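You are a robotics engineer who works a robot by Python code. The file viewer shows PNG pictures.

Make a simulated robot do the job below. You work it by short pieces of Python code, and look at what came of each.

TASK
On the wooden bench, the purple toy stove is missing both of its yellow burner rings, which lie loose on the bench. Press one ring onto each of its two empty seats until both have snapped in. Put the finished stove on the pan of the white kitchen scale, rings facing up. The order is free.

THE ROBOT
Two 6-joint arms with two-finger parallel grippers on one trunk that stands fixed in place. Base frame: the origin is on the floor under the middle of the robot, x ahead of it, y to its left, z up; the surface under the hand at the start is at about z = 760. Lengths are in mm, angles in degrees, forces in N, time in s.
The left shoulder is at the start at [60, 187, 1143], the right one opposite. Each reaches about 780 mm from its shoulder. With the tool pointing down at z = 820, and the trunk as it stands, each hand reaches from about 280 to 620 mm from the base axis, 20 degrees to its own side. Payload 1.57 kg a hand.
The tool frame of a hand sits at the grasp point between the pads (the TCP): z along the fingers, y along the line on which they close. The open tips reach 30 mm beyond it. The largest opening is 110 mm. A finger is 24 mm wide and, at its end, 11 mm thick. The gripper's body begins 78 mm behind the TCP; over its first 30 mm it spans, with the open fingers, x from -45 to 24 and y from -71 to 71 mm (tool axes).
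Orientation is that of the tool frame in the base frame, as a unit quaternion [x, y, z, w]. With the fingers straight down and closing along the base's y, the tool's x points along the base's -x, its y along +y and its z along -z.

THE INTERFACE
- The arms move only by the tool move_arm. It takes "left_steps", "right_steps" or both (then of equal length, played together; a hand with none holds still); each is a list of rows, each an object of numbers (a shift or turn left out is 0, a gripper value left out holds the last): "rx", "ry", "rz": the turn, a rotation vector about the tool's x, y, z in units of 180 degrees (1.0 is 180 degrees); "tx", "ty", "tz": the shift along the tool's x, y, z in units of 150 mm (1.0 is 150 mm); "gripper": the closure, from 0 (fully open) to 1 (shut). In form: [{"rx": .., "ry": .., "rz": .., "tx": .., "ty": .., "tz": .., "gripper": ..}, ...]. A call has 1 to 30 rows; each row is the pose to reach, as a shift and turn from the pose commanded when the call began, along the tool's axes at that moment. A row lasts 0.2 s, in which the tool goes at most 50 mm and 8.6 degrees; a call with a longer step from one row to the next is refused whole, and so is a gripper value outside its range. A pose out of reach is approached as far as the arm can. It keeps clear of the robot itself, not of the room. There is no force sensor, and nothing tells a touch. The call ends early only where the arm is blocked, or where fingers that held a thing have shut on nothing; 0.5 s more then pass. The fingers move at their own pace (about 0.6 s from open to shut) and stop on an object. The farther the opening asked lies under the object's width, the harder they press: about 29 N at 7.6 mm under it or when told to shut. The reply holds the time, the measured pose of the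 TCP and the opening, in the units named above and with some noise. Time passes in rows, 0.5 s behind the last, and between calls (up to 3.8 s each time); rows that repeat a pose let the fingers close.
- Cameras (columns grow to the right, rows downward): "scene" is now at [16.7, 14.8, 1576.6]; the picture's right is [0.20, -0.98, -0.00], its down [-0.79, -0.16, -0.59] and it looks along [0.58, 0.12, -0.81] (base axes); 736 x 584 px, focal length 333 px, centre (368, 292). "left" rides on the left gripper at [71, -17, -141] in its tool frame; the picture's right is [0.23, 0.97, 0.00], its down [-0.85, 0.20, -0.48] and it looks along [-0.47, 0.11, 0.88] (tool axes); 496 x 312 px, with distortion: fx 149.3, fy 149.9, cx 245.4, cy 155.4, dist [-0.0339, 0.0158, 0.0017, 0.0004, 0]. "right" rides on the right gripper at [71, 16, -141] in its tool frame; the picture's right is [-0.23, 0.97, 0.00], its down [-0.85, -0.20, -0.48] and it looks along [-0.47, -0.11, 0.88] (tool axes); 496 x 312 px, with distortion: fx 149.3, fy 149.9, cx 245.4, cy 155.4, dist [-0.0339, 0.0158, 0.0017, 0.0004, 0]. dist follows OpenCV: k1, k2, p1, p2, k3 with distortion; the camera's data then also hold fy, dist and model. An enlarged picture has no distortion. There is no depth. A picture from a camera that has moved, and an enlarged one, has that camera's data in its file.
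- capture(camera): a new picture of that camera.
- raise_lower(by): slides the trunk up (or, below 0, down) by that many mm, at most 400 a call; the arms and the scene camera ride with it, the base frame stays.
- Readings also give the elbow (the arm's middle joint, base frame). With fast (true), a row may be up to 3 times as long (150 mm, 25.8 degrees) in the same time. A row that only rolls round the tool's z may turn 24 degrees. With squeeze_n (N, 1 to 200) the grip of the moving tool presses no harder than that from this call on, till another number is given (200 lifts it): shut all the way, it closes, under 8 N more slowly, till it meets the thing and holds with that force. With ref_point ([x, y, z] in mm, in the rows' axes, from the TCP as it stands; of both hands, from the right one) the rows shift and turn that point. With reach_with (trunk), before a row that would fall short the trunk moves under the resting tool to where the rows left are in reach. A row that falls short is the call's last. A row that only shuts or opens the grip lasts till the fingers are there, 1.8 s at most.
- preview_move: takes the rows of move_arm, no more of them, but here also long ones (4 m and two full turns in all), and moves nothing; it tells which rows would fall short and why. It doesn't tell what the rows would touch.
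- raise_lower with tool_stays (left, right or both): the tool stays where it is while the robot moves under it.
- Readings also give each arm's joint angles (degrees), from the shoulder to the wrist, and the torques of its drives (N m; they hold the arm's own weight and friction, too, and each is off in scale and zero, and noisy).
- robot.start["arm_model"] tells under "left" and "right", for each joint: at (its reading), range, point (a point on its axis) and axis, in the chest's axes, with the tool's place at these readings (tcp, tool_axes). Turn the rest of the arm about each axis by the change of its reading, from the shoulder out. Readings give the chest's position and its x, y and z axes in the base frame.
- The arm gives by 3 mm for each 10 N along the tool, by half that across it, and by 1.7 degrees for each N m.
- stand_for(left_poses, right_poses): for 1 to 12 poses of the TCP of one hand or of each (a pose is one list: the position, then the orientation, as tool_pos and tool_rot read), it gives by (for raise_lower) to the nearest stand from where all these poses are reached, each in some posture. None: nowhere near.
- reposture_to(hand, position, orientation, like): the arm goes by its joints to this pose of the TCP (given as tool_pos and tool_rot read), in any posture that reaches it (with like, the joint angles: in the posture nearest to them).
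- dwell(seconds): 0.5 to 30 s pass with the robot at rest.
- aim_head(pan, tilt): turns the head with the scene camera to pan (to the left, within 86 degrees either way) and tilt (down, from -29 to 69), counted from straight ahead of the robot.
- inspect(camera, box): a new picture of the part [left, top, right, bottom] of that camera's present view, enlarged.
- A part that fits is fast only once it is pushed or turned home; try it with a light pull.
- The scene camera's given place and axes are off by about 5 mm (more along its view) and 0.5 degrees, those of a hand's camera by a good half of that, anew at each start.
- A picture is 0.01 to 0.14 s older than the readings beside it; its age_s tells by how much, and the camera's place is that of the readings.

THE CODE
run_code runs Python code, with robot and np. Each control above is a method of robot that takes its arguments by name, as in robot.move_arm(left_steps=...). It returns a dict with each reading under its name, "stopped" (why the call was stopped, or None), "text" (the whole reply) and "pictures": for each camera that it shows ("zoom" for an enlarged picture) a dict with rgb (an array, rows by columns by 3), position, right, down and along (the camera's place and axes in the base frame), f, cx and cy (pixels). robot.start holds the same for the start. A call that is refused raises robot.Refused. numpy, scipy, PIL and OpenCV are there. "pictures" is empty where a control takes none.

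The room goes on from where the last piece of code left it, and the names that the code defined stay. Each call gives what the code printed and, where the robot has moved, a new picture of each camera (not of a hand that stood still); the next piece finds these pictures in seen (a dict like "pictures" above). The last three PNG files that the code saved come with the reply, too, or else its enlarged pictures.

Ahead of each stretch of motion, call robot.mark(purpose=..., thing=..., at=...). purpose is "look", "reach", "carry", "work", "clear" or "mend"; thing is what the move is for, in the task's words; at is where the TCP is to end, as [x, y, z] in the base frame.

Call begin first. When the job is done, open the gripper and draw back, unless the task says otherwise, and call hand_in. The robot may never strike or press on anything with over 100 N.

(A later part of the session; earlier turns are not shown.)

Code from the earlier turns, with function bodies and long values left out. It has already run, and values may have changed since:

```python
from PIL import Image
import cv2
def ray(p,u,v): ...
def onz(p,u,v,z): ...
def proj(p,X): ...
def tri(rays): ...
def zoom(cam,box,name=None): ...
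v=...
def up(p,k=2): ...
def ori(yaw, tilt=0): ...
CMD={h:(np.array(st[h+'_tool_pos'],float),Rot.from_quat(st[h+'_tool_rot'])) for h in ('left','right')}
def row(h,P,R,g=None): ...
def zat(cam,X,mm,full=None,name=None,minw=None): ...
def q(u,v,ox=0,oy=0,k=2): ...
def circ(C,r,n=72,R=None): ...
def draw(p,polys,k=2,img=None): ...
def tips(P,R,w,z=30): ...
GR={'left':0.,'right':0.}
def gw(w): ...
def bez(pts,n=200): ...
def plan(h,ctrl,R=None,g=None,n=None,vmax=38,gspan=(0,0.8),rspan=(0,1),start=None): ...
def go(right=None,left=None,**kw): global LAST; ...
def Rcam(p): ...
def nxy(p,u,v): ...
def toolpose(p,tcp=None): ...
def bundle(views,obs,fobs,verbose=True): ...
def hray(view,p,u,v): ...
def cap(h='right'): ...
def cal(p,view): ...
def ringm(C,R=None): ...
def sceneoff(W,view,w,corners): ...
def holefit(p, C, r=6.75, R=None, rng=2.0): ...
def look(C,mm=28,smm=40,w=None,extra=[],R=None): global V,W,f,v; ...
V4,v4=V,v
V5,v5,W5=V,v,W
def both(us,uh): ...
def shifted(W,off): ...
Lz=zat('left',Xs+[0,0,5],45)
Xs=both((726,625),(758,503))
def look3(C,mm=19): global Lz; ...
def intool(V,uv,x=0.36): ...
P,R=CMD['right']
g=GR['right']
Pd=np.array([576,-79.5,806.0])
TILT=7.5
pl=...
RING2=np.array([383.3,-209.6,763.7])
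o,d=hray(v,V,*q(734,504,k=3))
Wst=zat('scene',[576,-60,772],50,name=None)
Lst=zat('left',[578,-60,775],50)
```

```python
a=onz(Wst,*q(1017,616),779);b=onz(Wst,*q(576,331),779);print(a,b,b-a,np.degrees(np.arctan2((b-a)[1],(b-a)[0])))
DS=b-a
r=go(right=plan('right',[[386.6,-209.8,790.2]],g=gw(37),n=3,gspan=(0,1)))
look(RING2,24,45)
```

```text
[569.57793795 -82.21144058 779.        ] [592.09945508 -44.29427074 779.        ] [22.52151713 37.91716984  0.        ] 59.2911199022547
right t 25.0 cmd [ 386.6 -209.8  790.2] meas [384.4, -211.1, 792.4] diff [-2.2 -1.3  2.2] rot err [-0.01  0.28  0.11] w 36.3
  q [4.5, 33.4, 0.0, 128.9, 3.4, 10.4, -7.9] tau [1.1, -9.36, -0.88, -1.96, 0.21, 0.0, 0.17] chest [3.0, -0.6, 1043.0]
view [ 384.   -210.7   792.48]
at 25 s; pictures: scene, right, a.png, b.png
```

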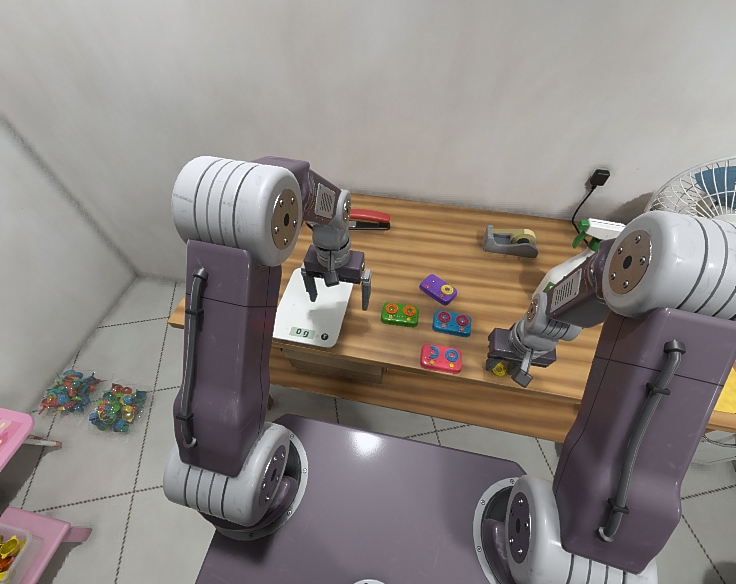

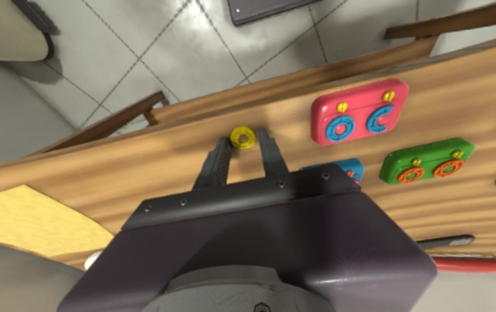

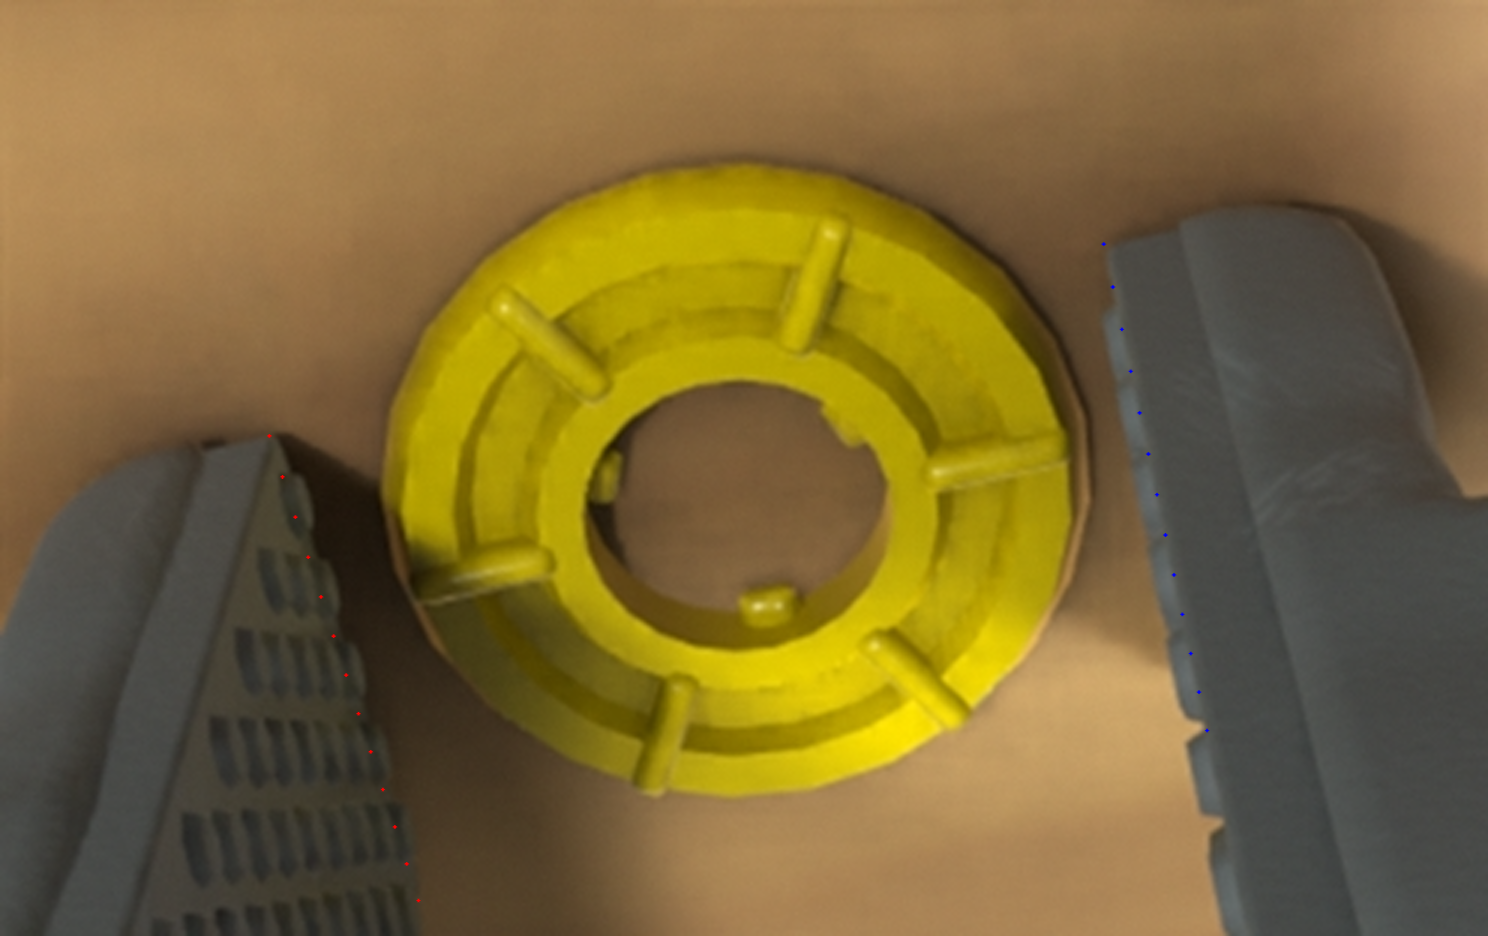

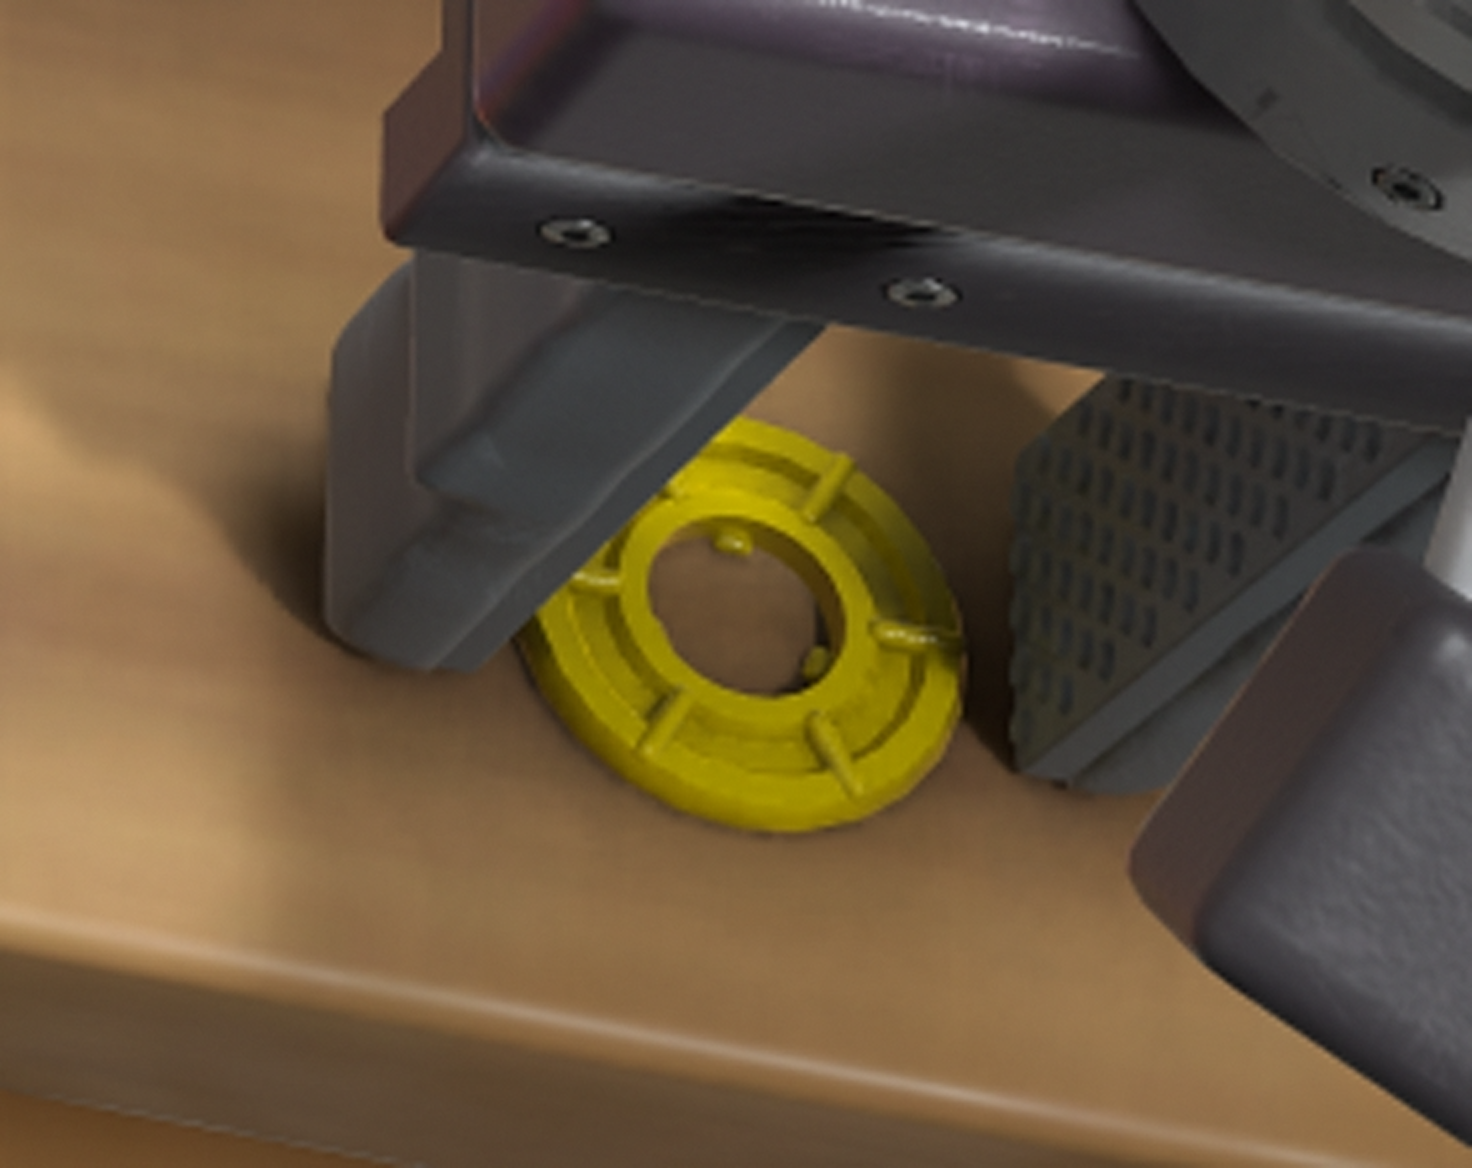

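```python
def crop(p,u,v_,half=22,k=14):
    u,v_=int(u/3),int(v_/3);c=p['rgb'][v_-half:v_+half,u-half:u+half]
    return cv2.resize(np.clip(c*1.6,0,255).astype(np.uint8),None,fx=k,fy=k,interpolation=cv2.INTER_CUBIC)
Image.fromarray(np.hstack([crop(V4,380,378),crop(V5,436,366),crop(V,270,437)])).save('a.png')
print(V4['f'],V5['f'],V['f'])
off=sceneoff(W,v,36.5,(((1,1),q(480,671)),((1,-1),q(1022,773))))
X2=both((747,606),(737,515))
print('corner z',(v[0]+v[1].apply([12,0,30]))[2])
def sil(p,c0):
    im=cv2.GaussianBlur(p['rgb'].astype(np.float32),(0,0),0.8)
    y=(im[...,1]-im[...,2])/(im.sum(2)+20)
    return y
```

```text
1106.1 1106.1 1367.4
offs [[25.2, 44.3], [24.8, 45.6]]
[ 384.26 -210.35  762.42] [0.1 0.1] in tool [ 3.48  0.42 29.86]
corner z 761.2239490105094
at 25 s; pictures: a.png
```

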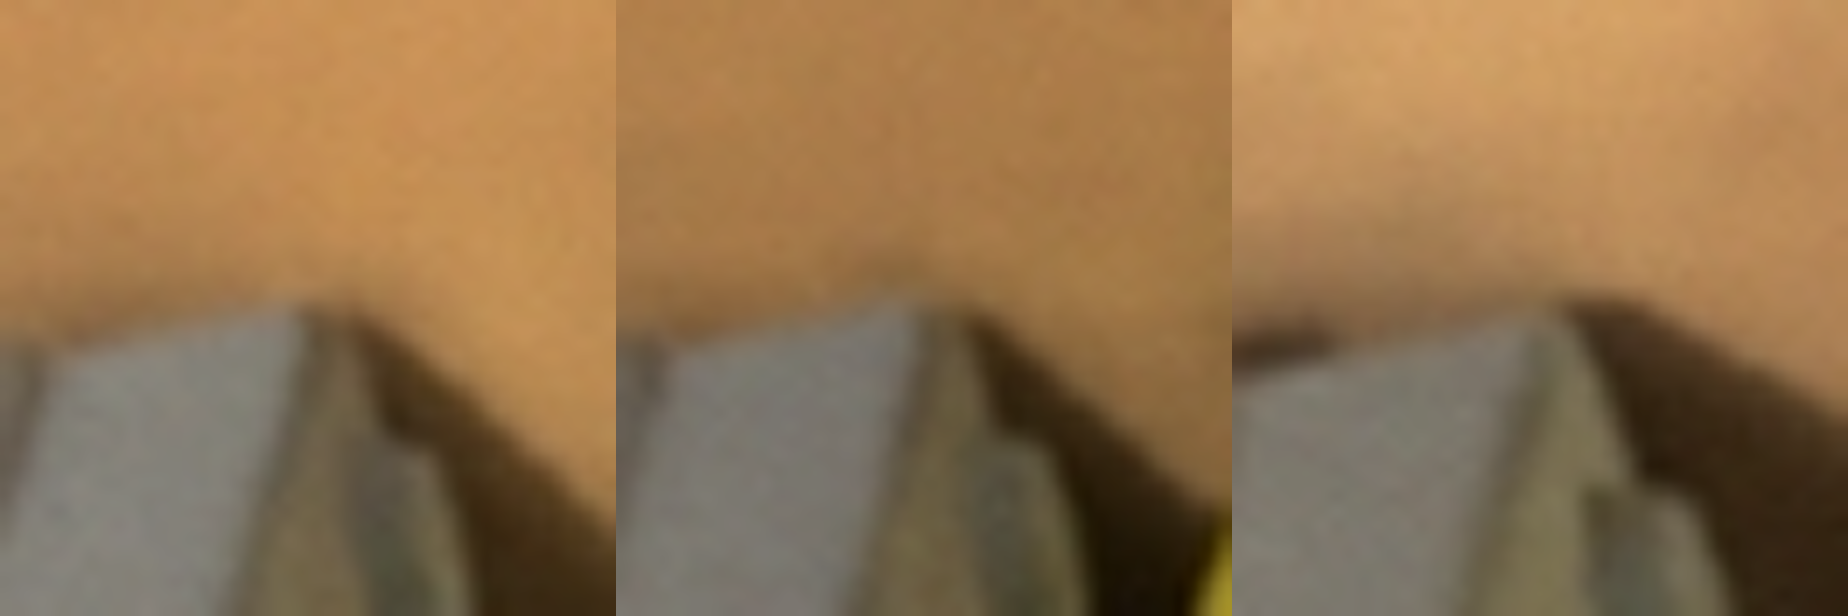

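```python
V8,v8=V,v
P,R=CMD['right']
r=go(right=[(P+[1.3,0.2,1.8],R,gw(33))])
look(RING2,24,45)
Image.fromarray(np.hstack([crop(V8,270,437),crop(V,*(3*proj(cal(V,v),v[0]+v[1].apply([12,-17.3,30]))[0]))])).save('c.png')
```

```text
right t 25.8 cmd [ 387.9 -209.6  792. ] meas [385.3, -210.8, 793.8] diff [-2.6 -1.2  1.8] rot err [ 0.11 -0.07  0.01] w 33.1
  q [4.6, 33.0, 0.0, 129.1, 4.3, 10.2, -8.9] tau [0.86, -8.84, -0.57, -2.12, 0.12, 0.0, 0.2] chest [3.1, -0.6, 1043.0]
view [ 385.92 -210.54  793.46]
at 26 s; pictures: scene, right, a.png, b.png, c.png
```

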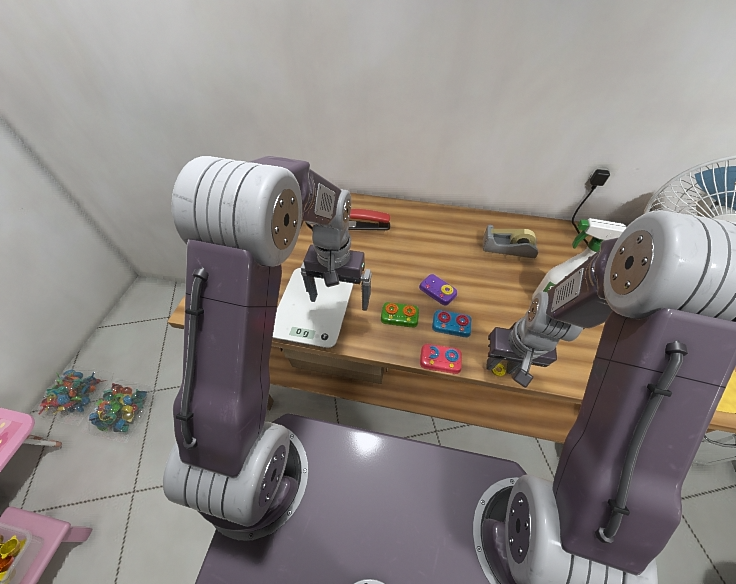

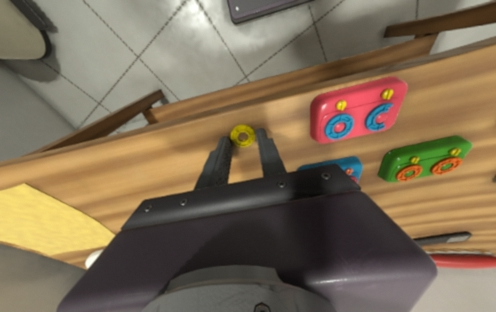

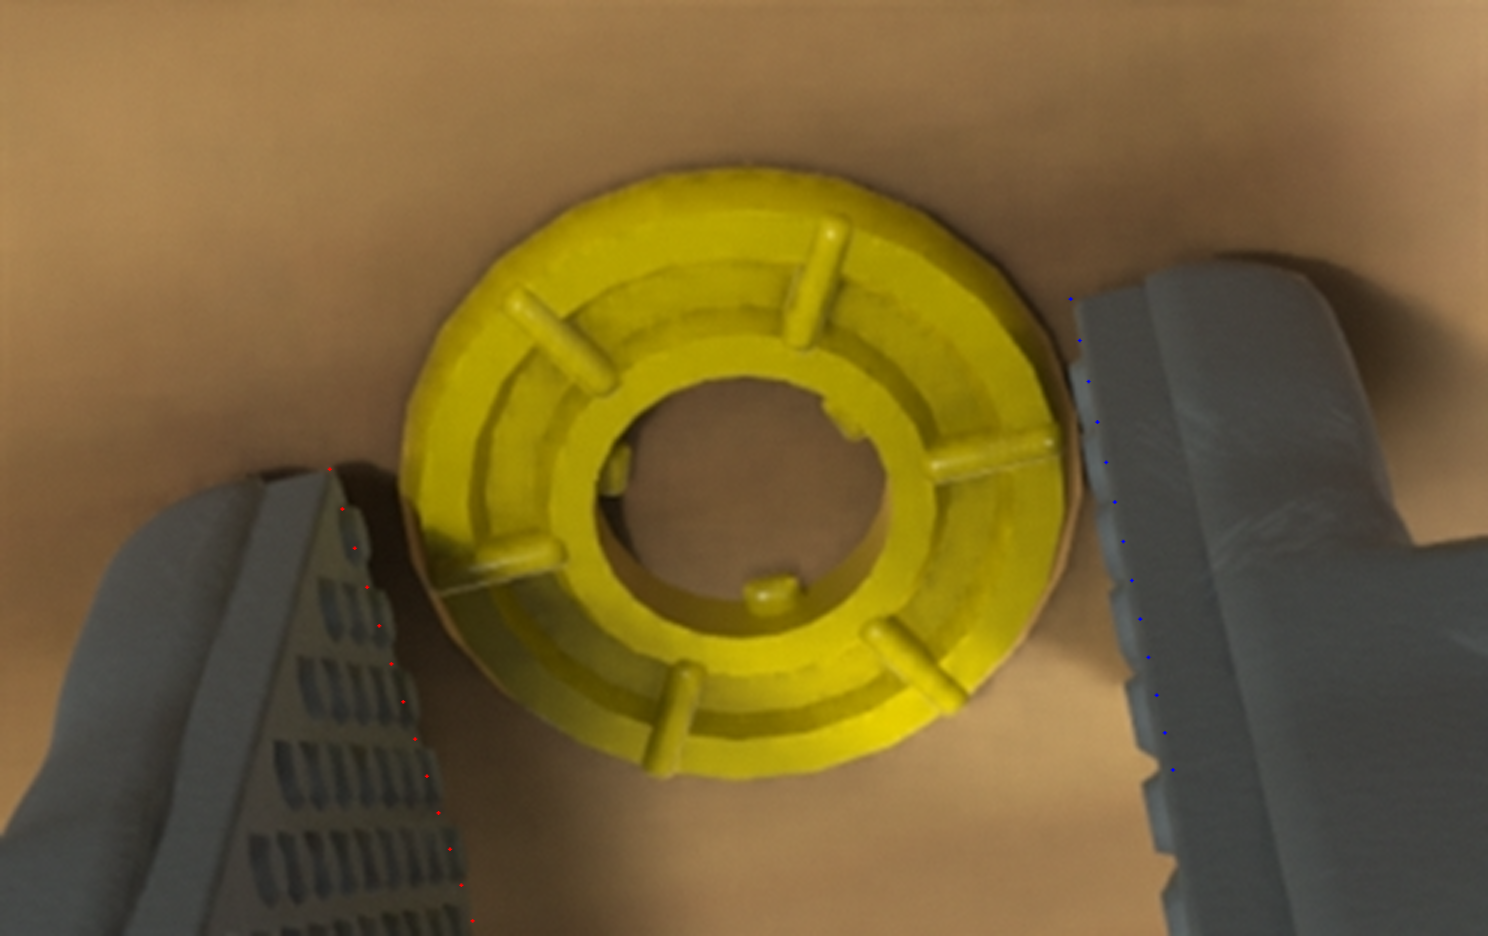

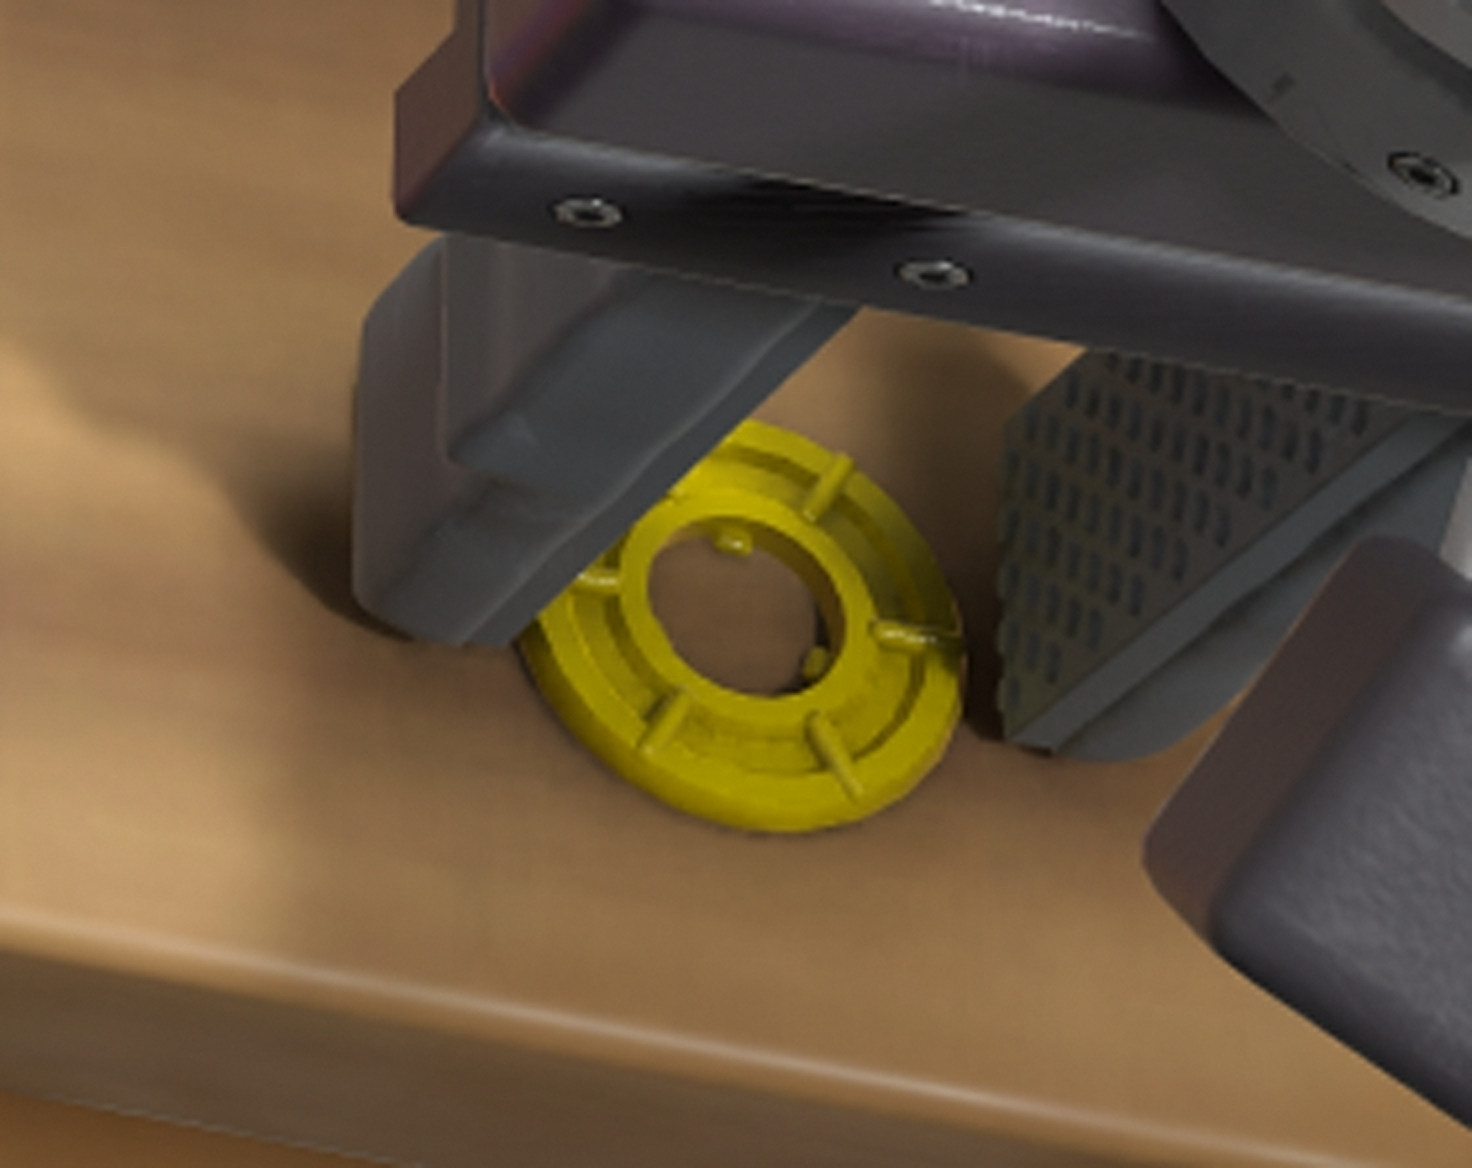

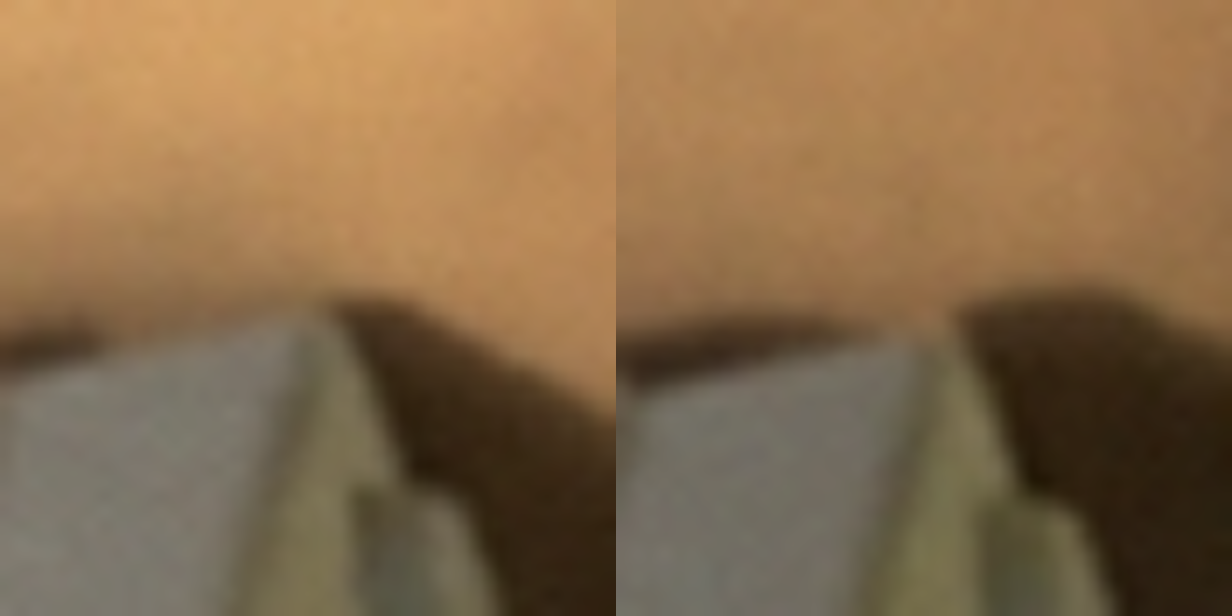

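```python
V9,v9=V,v
o,d=hray(v,V,*q(742,507,k=3))
zc=(v[0]+v[1].apply([12,0,30]))[2]
Xg=o+d*(zc+2.65-o[2])/d[2];print('in tool',v[1].inv().apply(Xg-v[0]))
P,R=CMD['right']
r=go(right=[(P,R,gw(18))])
look(RING2,24,45)
```

```text
in tool [ 6.48856793  0.81934082 28.06402854]
right t 26.4 cmd [ 387.9 -209.6  792. ] meas [384.8, -210.2, 795.5] diff [-3.1 -0.6  3.5] rot err [0.11 0.05 0.01] w 18.4
  q [4.7, 32.8, 0.0, 129.0, 4.1, 10.8, -8.7] tau [0.77, -8.64, -0.3, -2.32, 0.05, -0.13, 0.2] chest [2.5, -0.4, 1043.1]
view [ 384.46 -211.56  794.9 ]
at 26 s; pictures: scene, right, a.png, b.png
```

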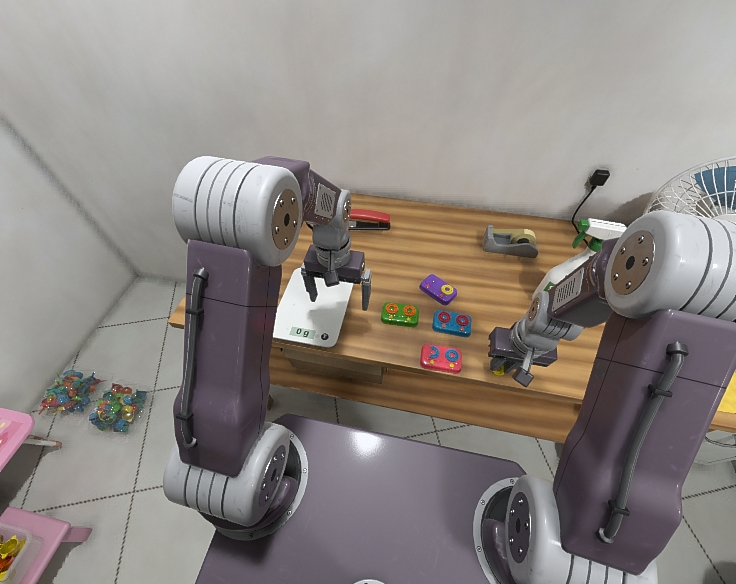

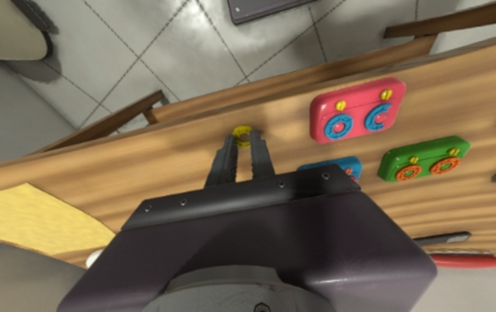

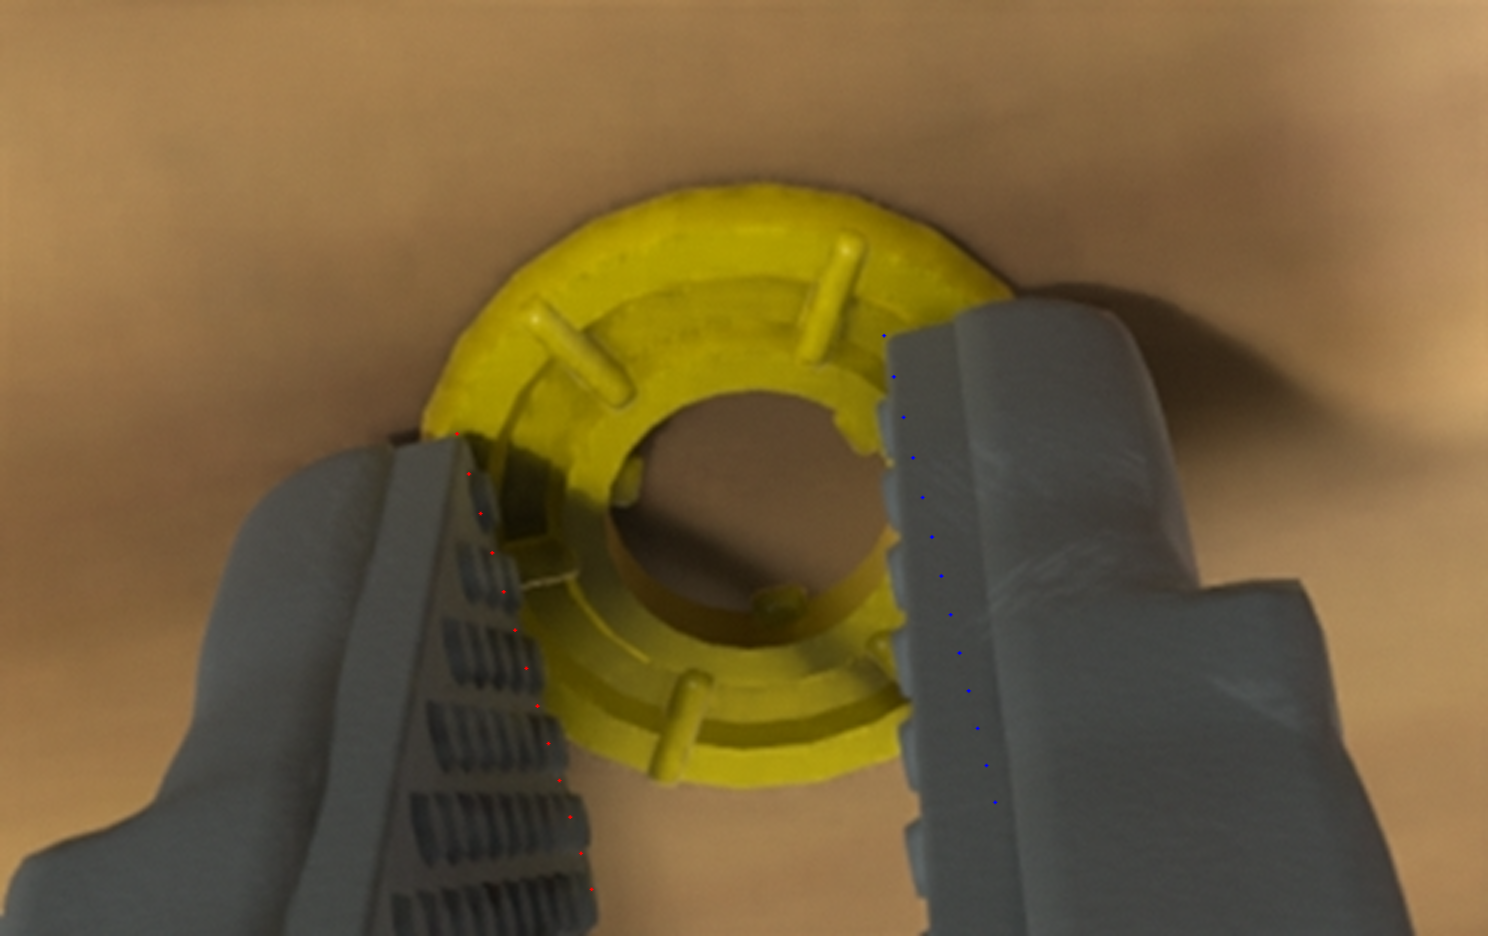

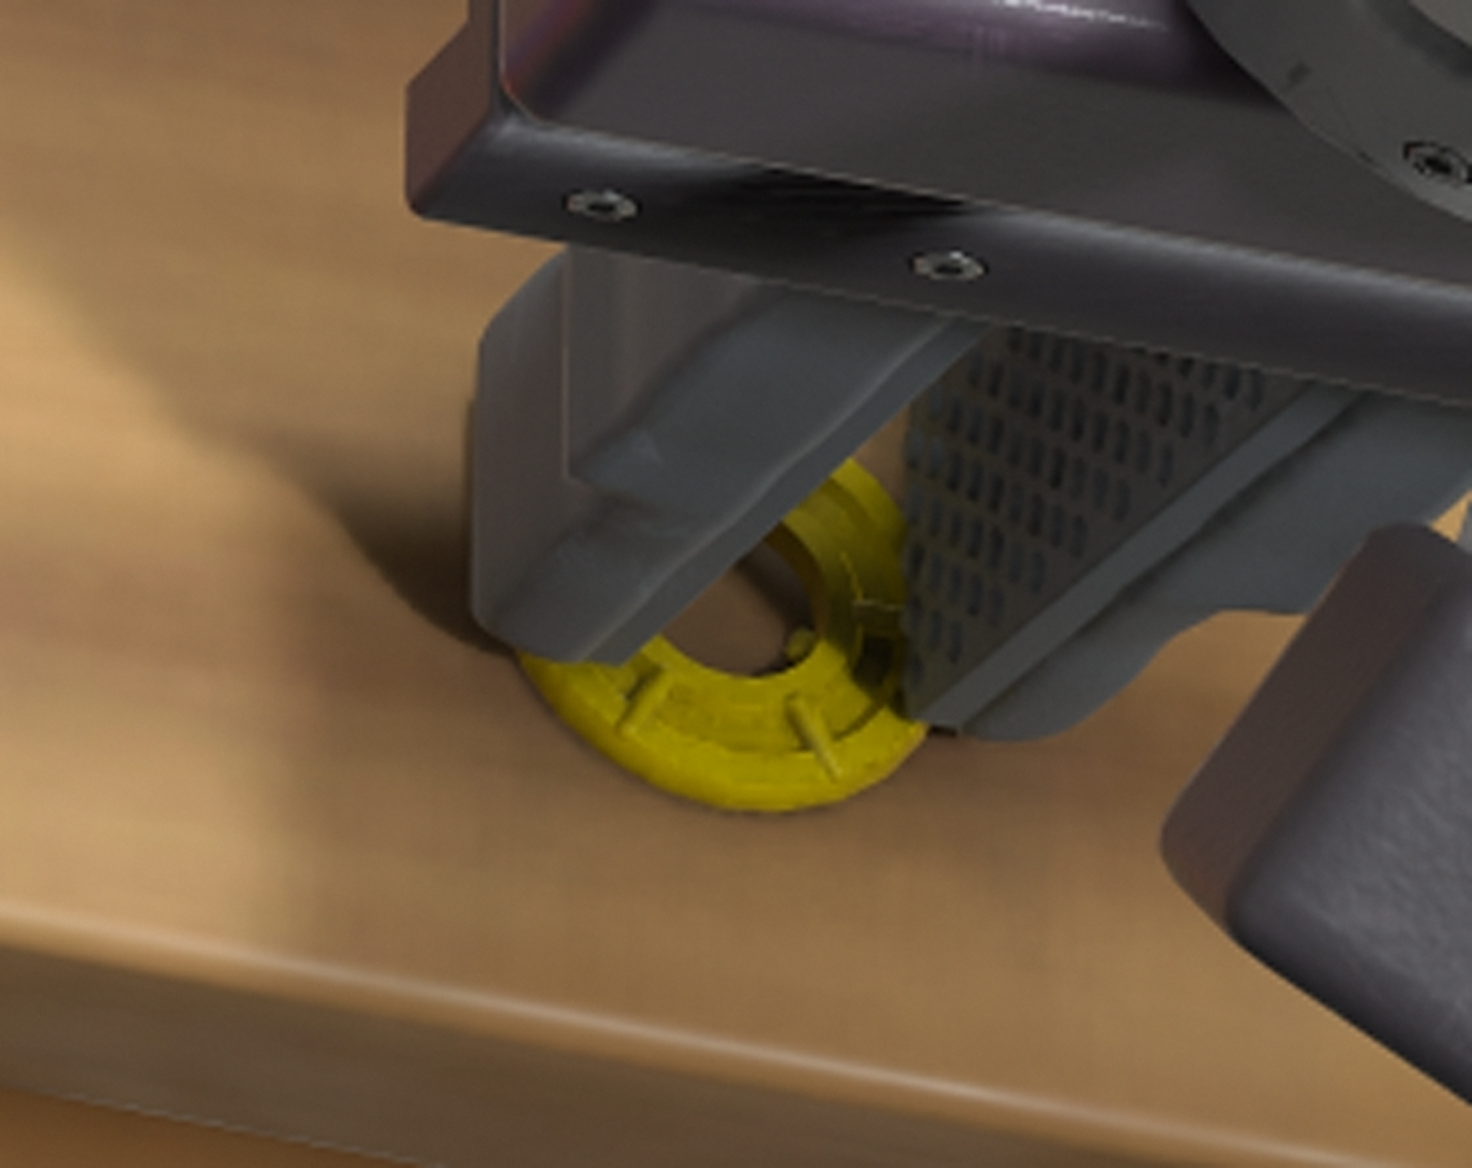

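```python
o,d=hray(v,V,*q(753,518,k=3));RING2=o+d*(763.7-o[2])/d[2];print(RING2)
robot.mark(purpose='mend',thing='second yellow burner ring, grip anew deeper',at=[float(RING2[0]+2.3),float(RING2[1]),791.8])
P,R=CMD['right'];g=GR['right']
B0=np.array([RING2[0]+2.0+2.2,RING2[1]+0.9,0])
pl=[(B0+[0,0,796.5],R,g),(B0+[0,0,796.5],R,gw(38)),(B0+[0,0,792],R,gw(38)),(B0+[0,0,789.5],R,gw(38))]
r=go(right=pl)
look(RING2,24,45)
Image.fromarray(np.hstack([crop(V8,270,437),crop(V,*(3*proj(cal(V,v),v[0]+v[1].apply([12,-19.8,30]))[0]))])).save('c.png')
```

```text
[ 383.96370956 -209.42992345  763.7       ]
right t 27.9 cmd [ 388.2 -208.5  789.5] meas [386.2, -208.4, 792.1] diff [-2.   0.1  2.6] rot err [0.22 0.05 0.13] w 38.3
  q [4.3, 33.6, 0.0, 128.6, 3.8, 10.4, -8.0] tau [1.33, -8.98, -0.94, -2.45, 0.19, 0.05, 0.14] chest [3.0, -0.6, 1043.1]
view [ 385.69 -208.84  791.81]
at 28 s; pictures: scene, right, a.png, b.png, c.png
```

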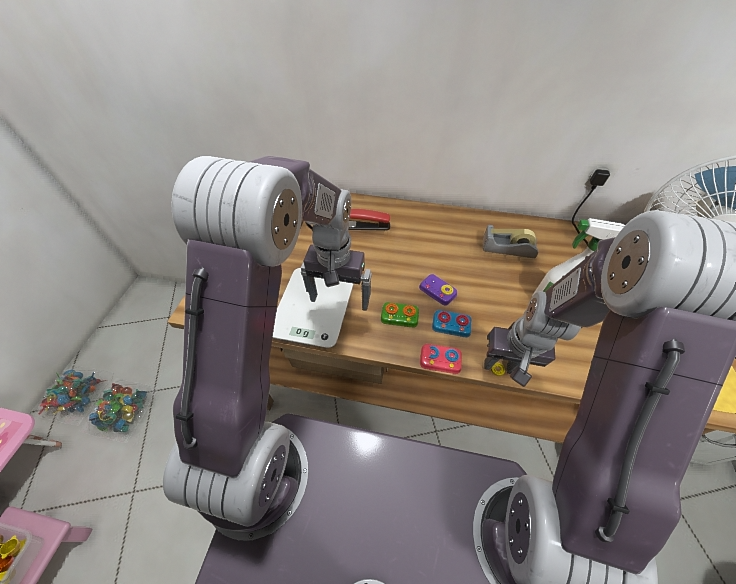

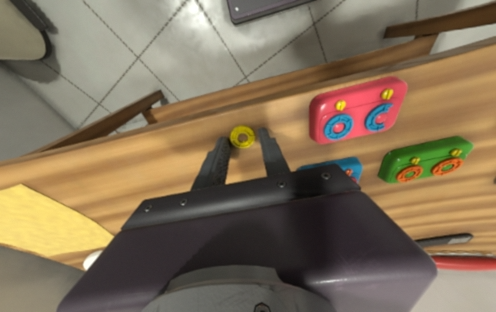

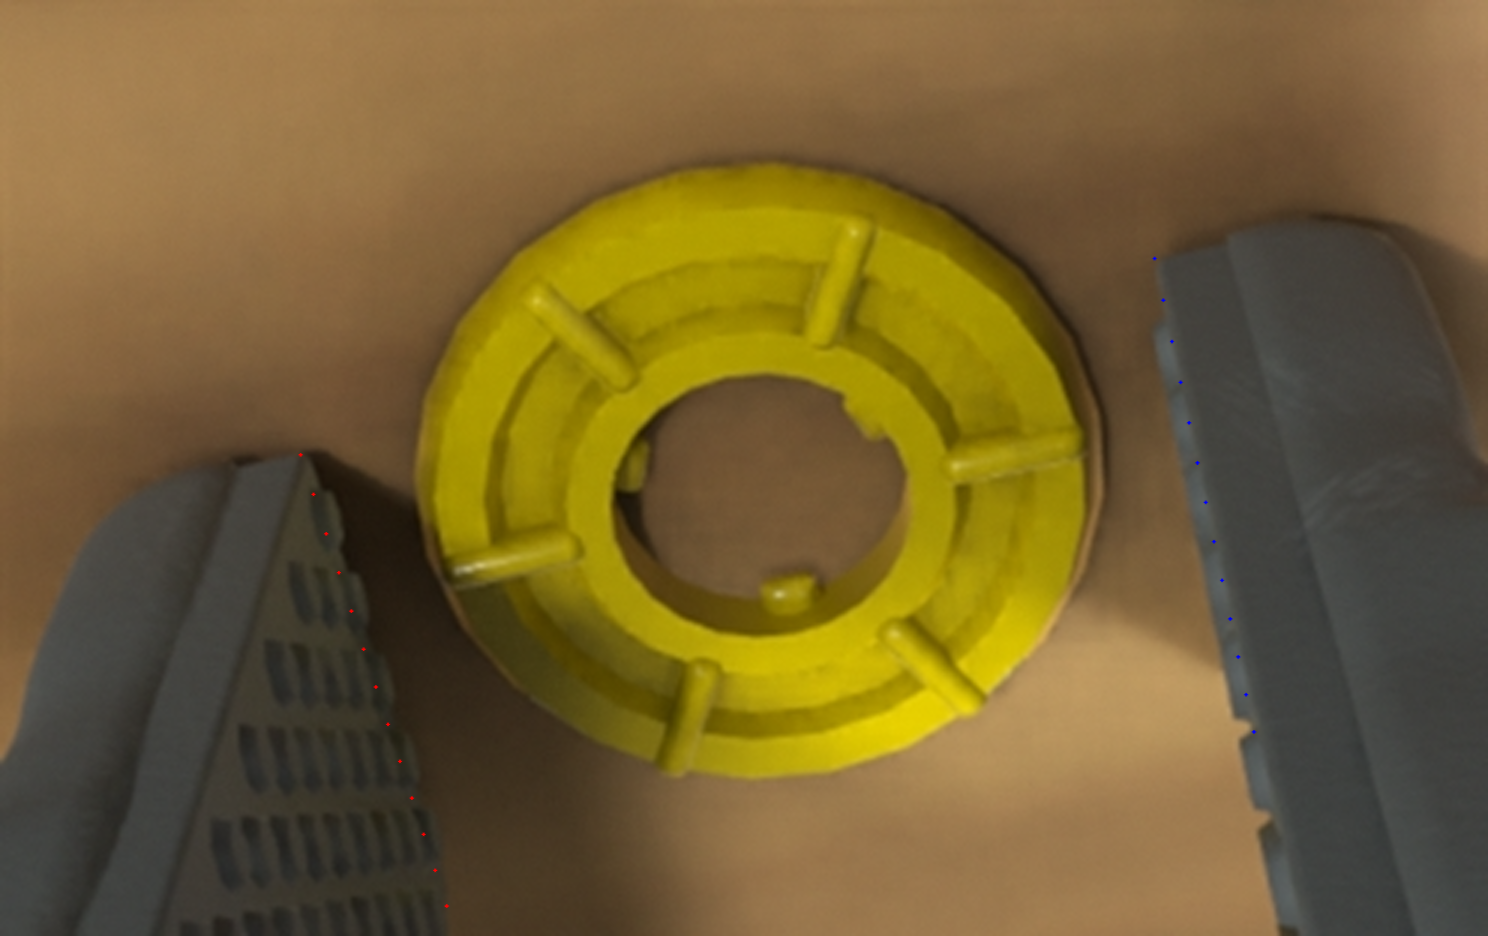

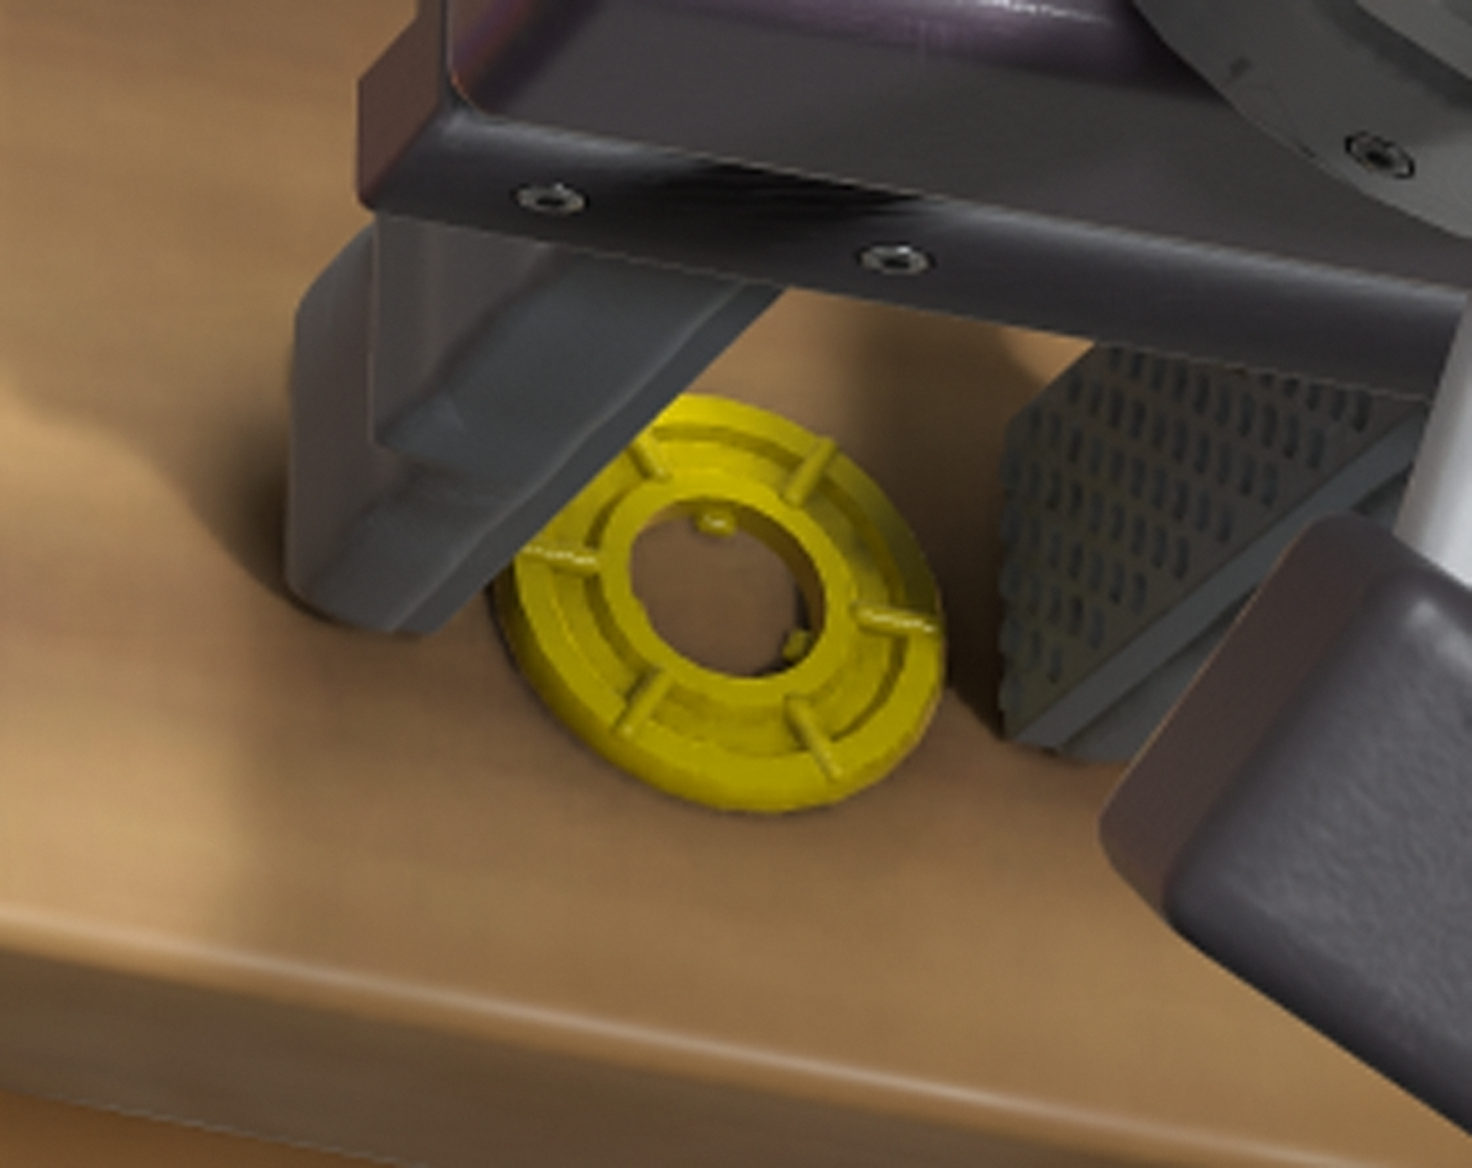

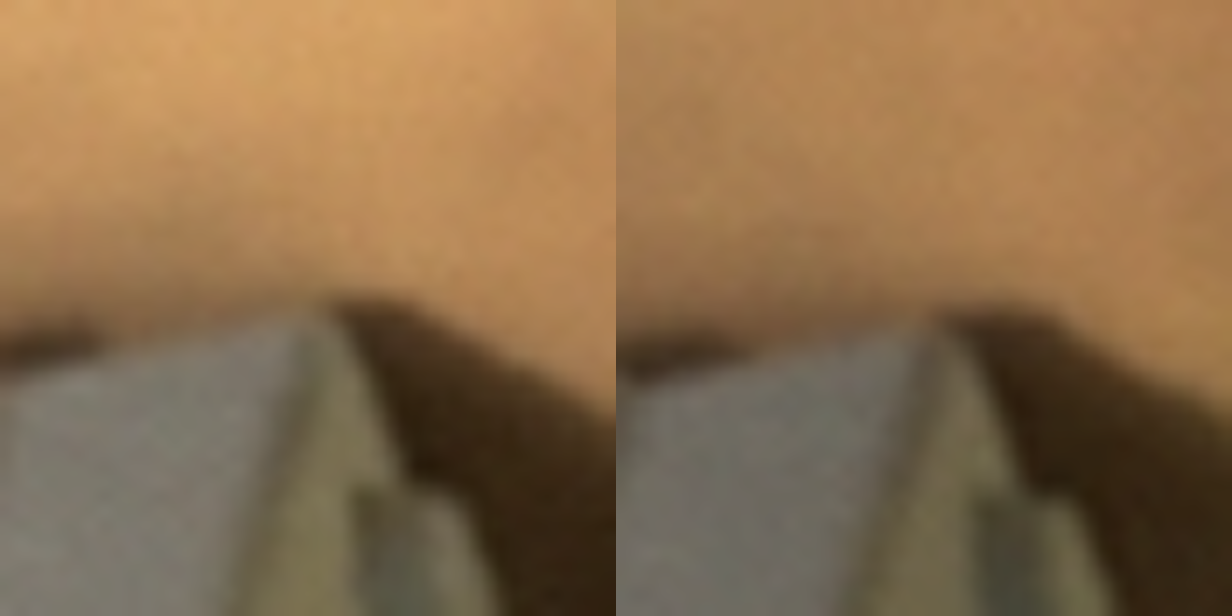

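```python
P,R=CMD['right']
P2=P+[0,-0.3,-1.3]
r=go(right=[(P2,R,gw(38)),(P2,R,gw(33)),(P2,R,gw(25.5))])
look(RING2,24,45)
Image.fromarray(np.hstack([crop(V8,270,437),crop(V,*(3*proj(cal(V,v),v[0]+v[1].apply([12,-15.9,30]))[0]))])).save('c.png')
```

```text
right t 28.7 cmd [ 388.2 -208.8  788.2] meas [386.3, -209.0, 791.2] diff [-1.9 -0.2  3. ] rot err [ 0.01  0.28 -0.11] w 30.6
  q [4.2, 33.8, 0.0, 128.3, 2.8, 10.6, -6.9] tau [0.72, -8.04, -0.62, -2.1, 0.25, -0.2, 0.14] chest [2.6, -0.7, 1043.1]
view [ 386.31 -208.82  790.79]
at 29 s; pictures: scene, right, a.png, b.png, c.png
```

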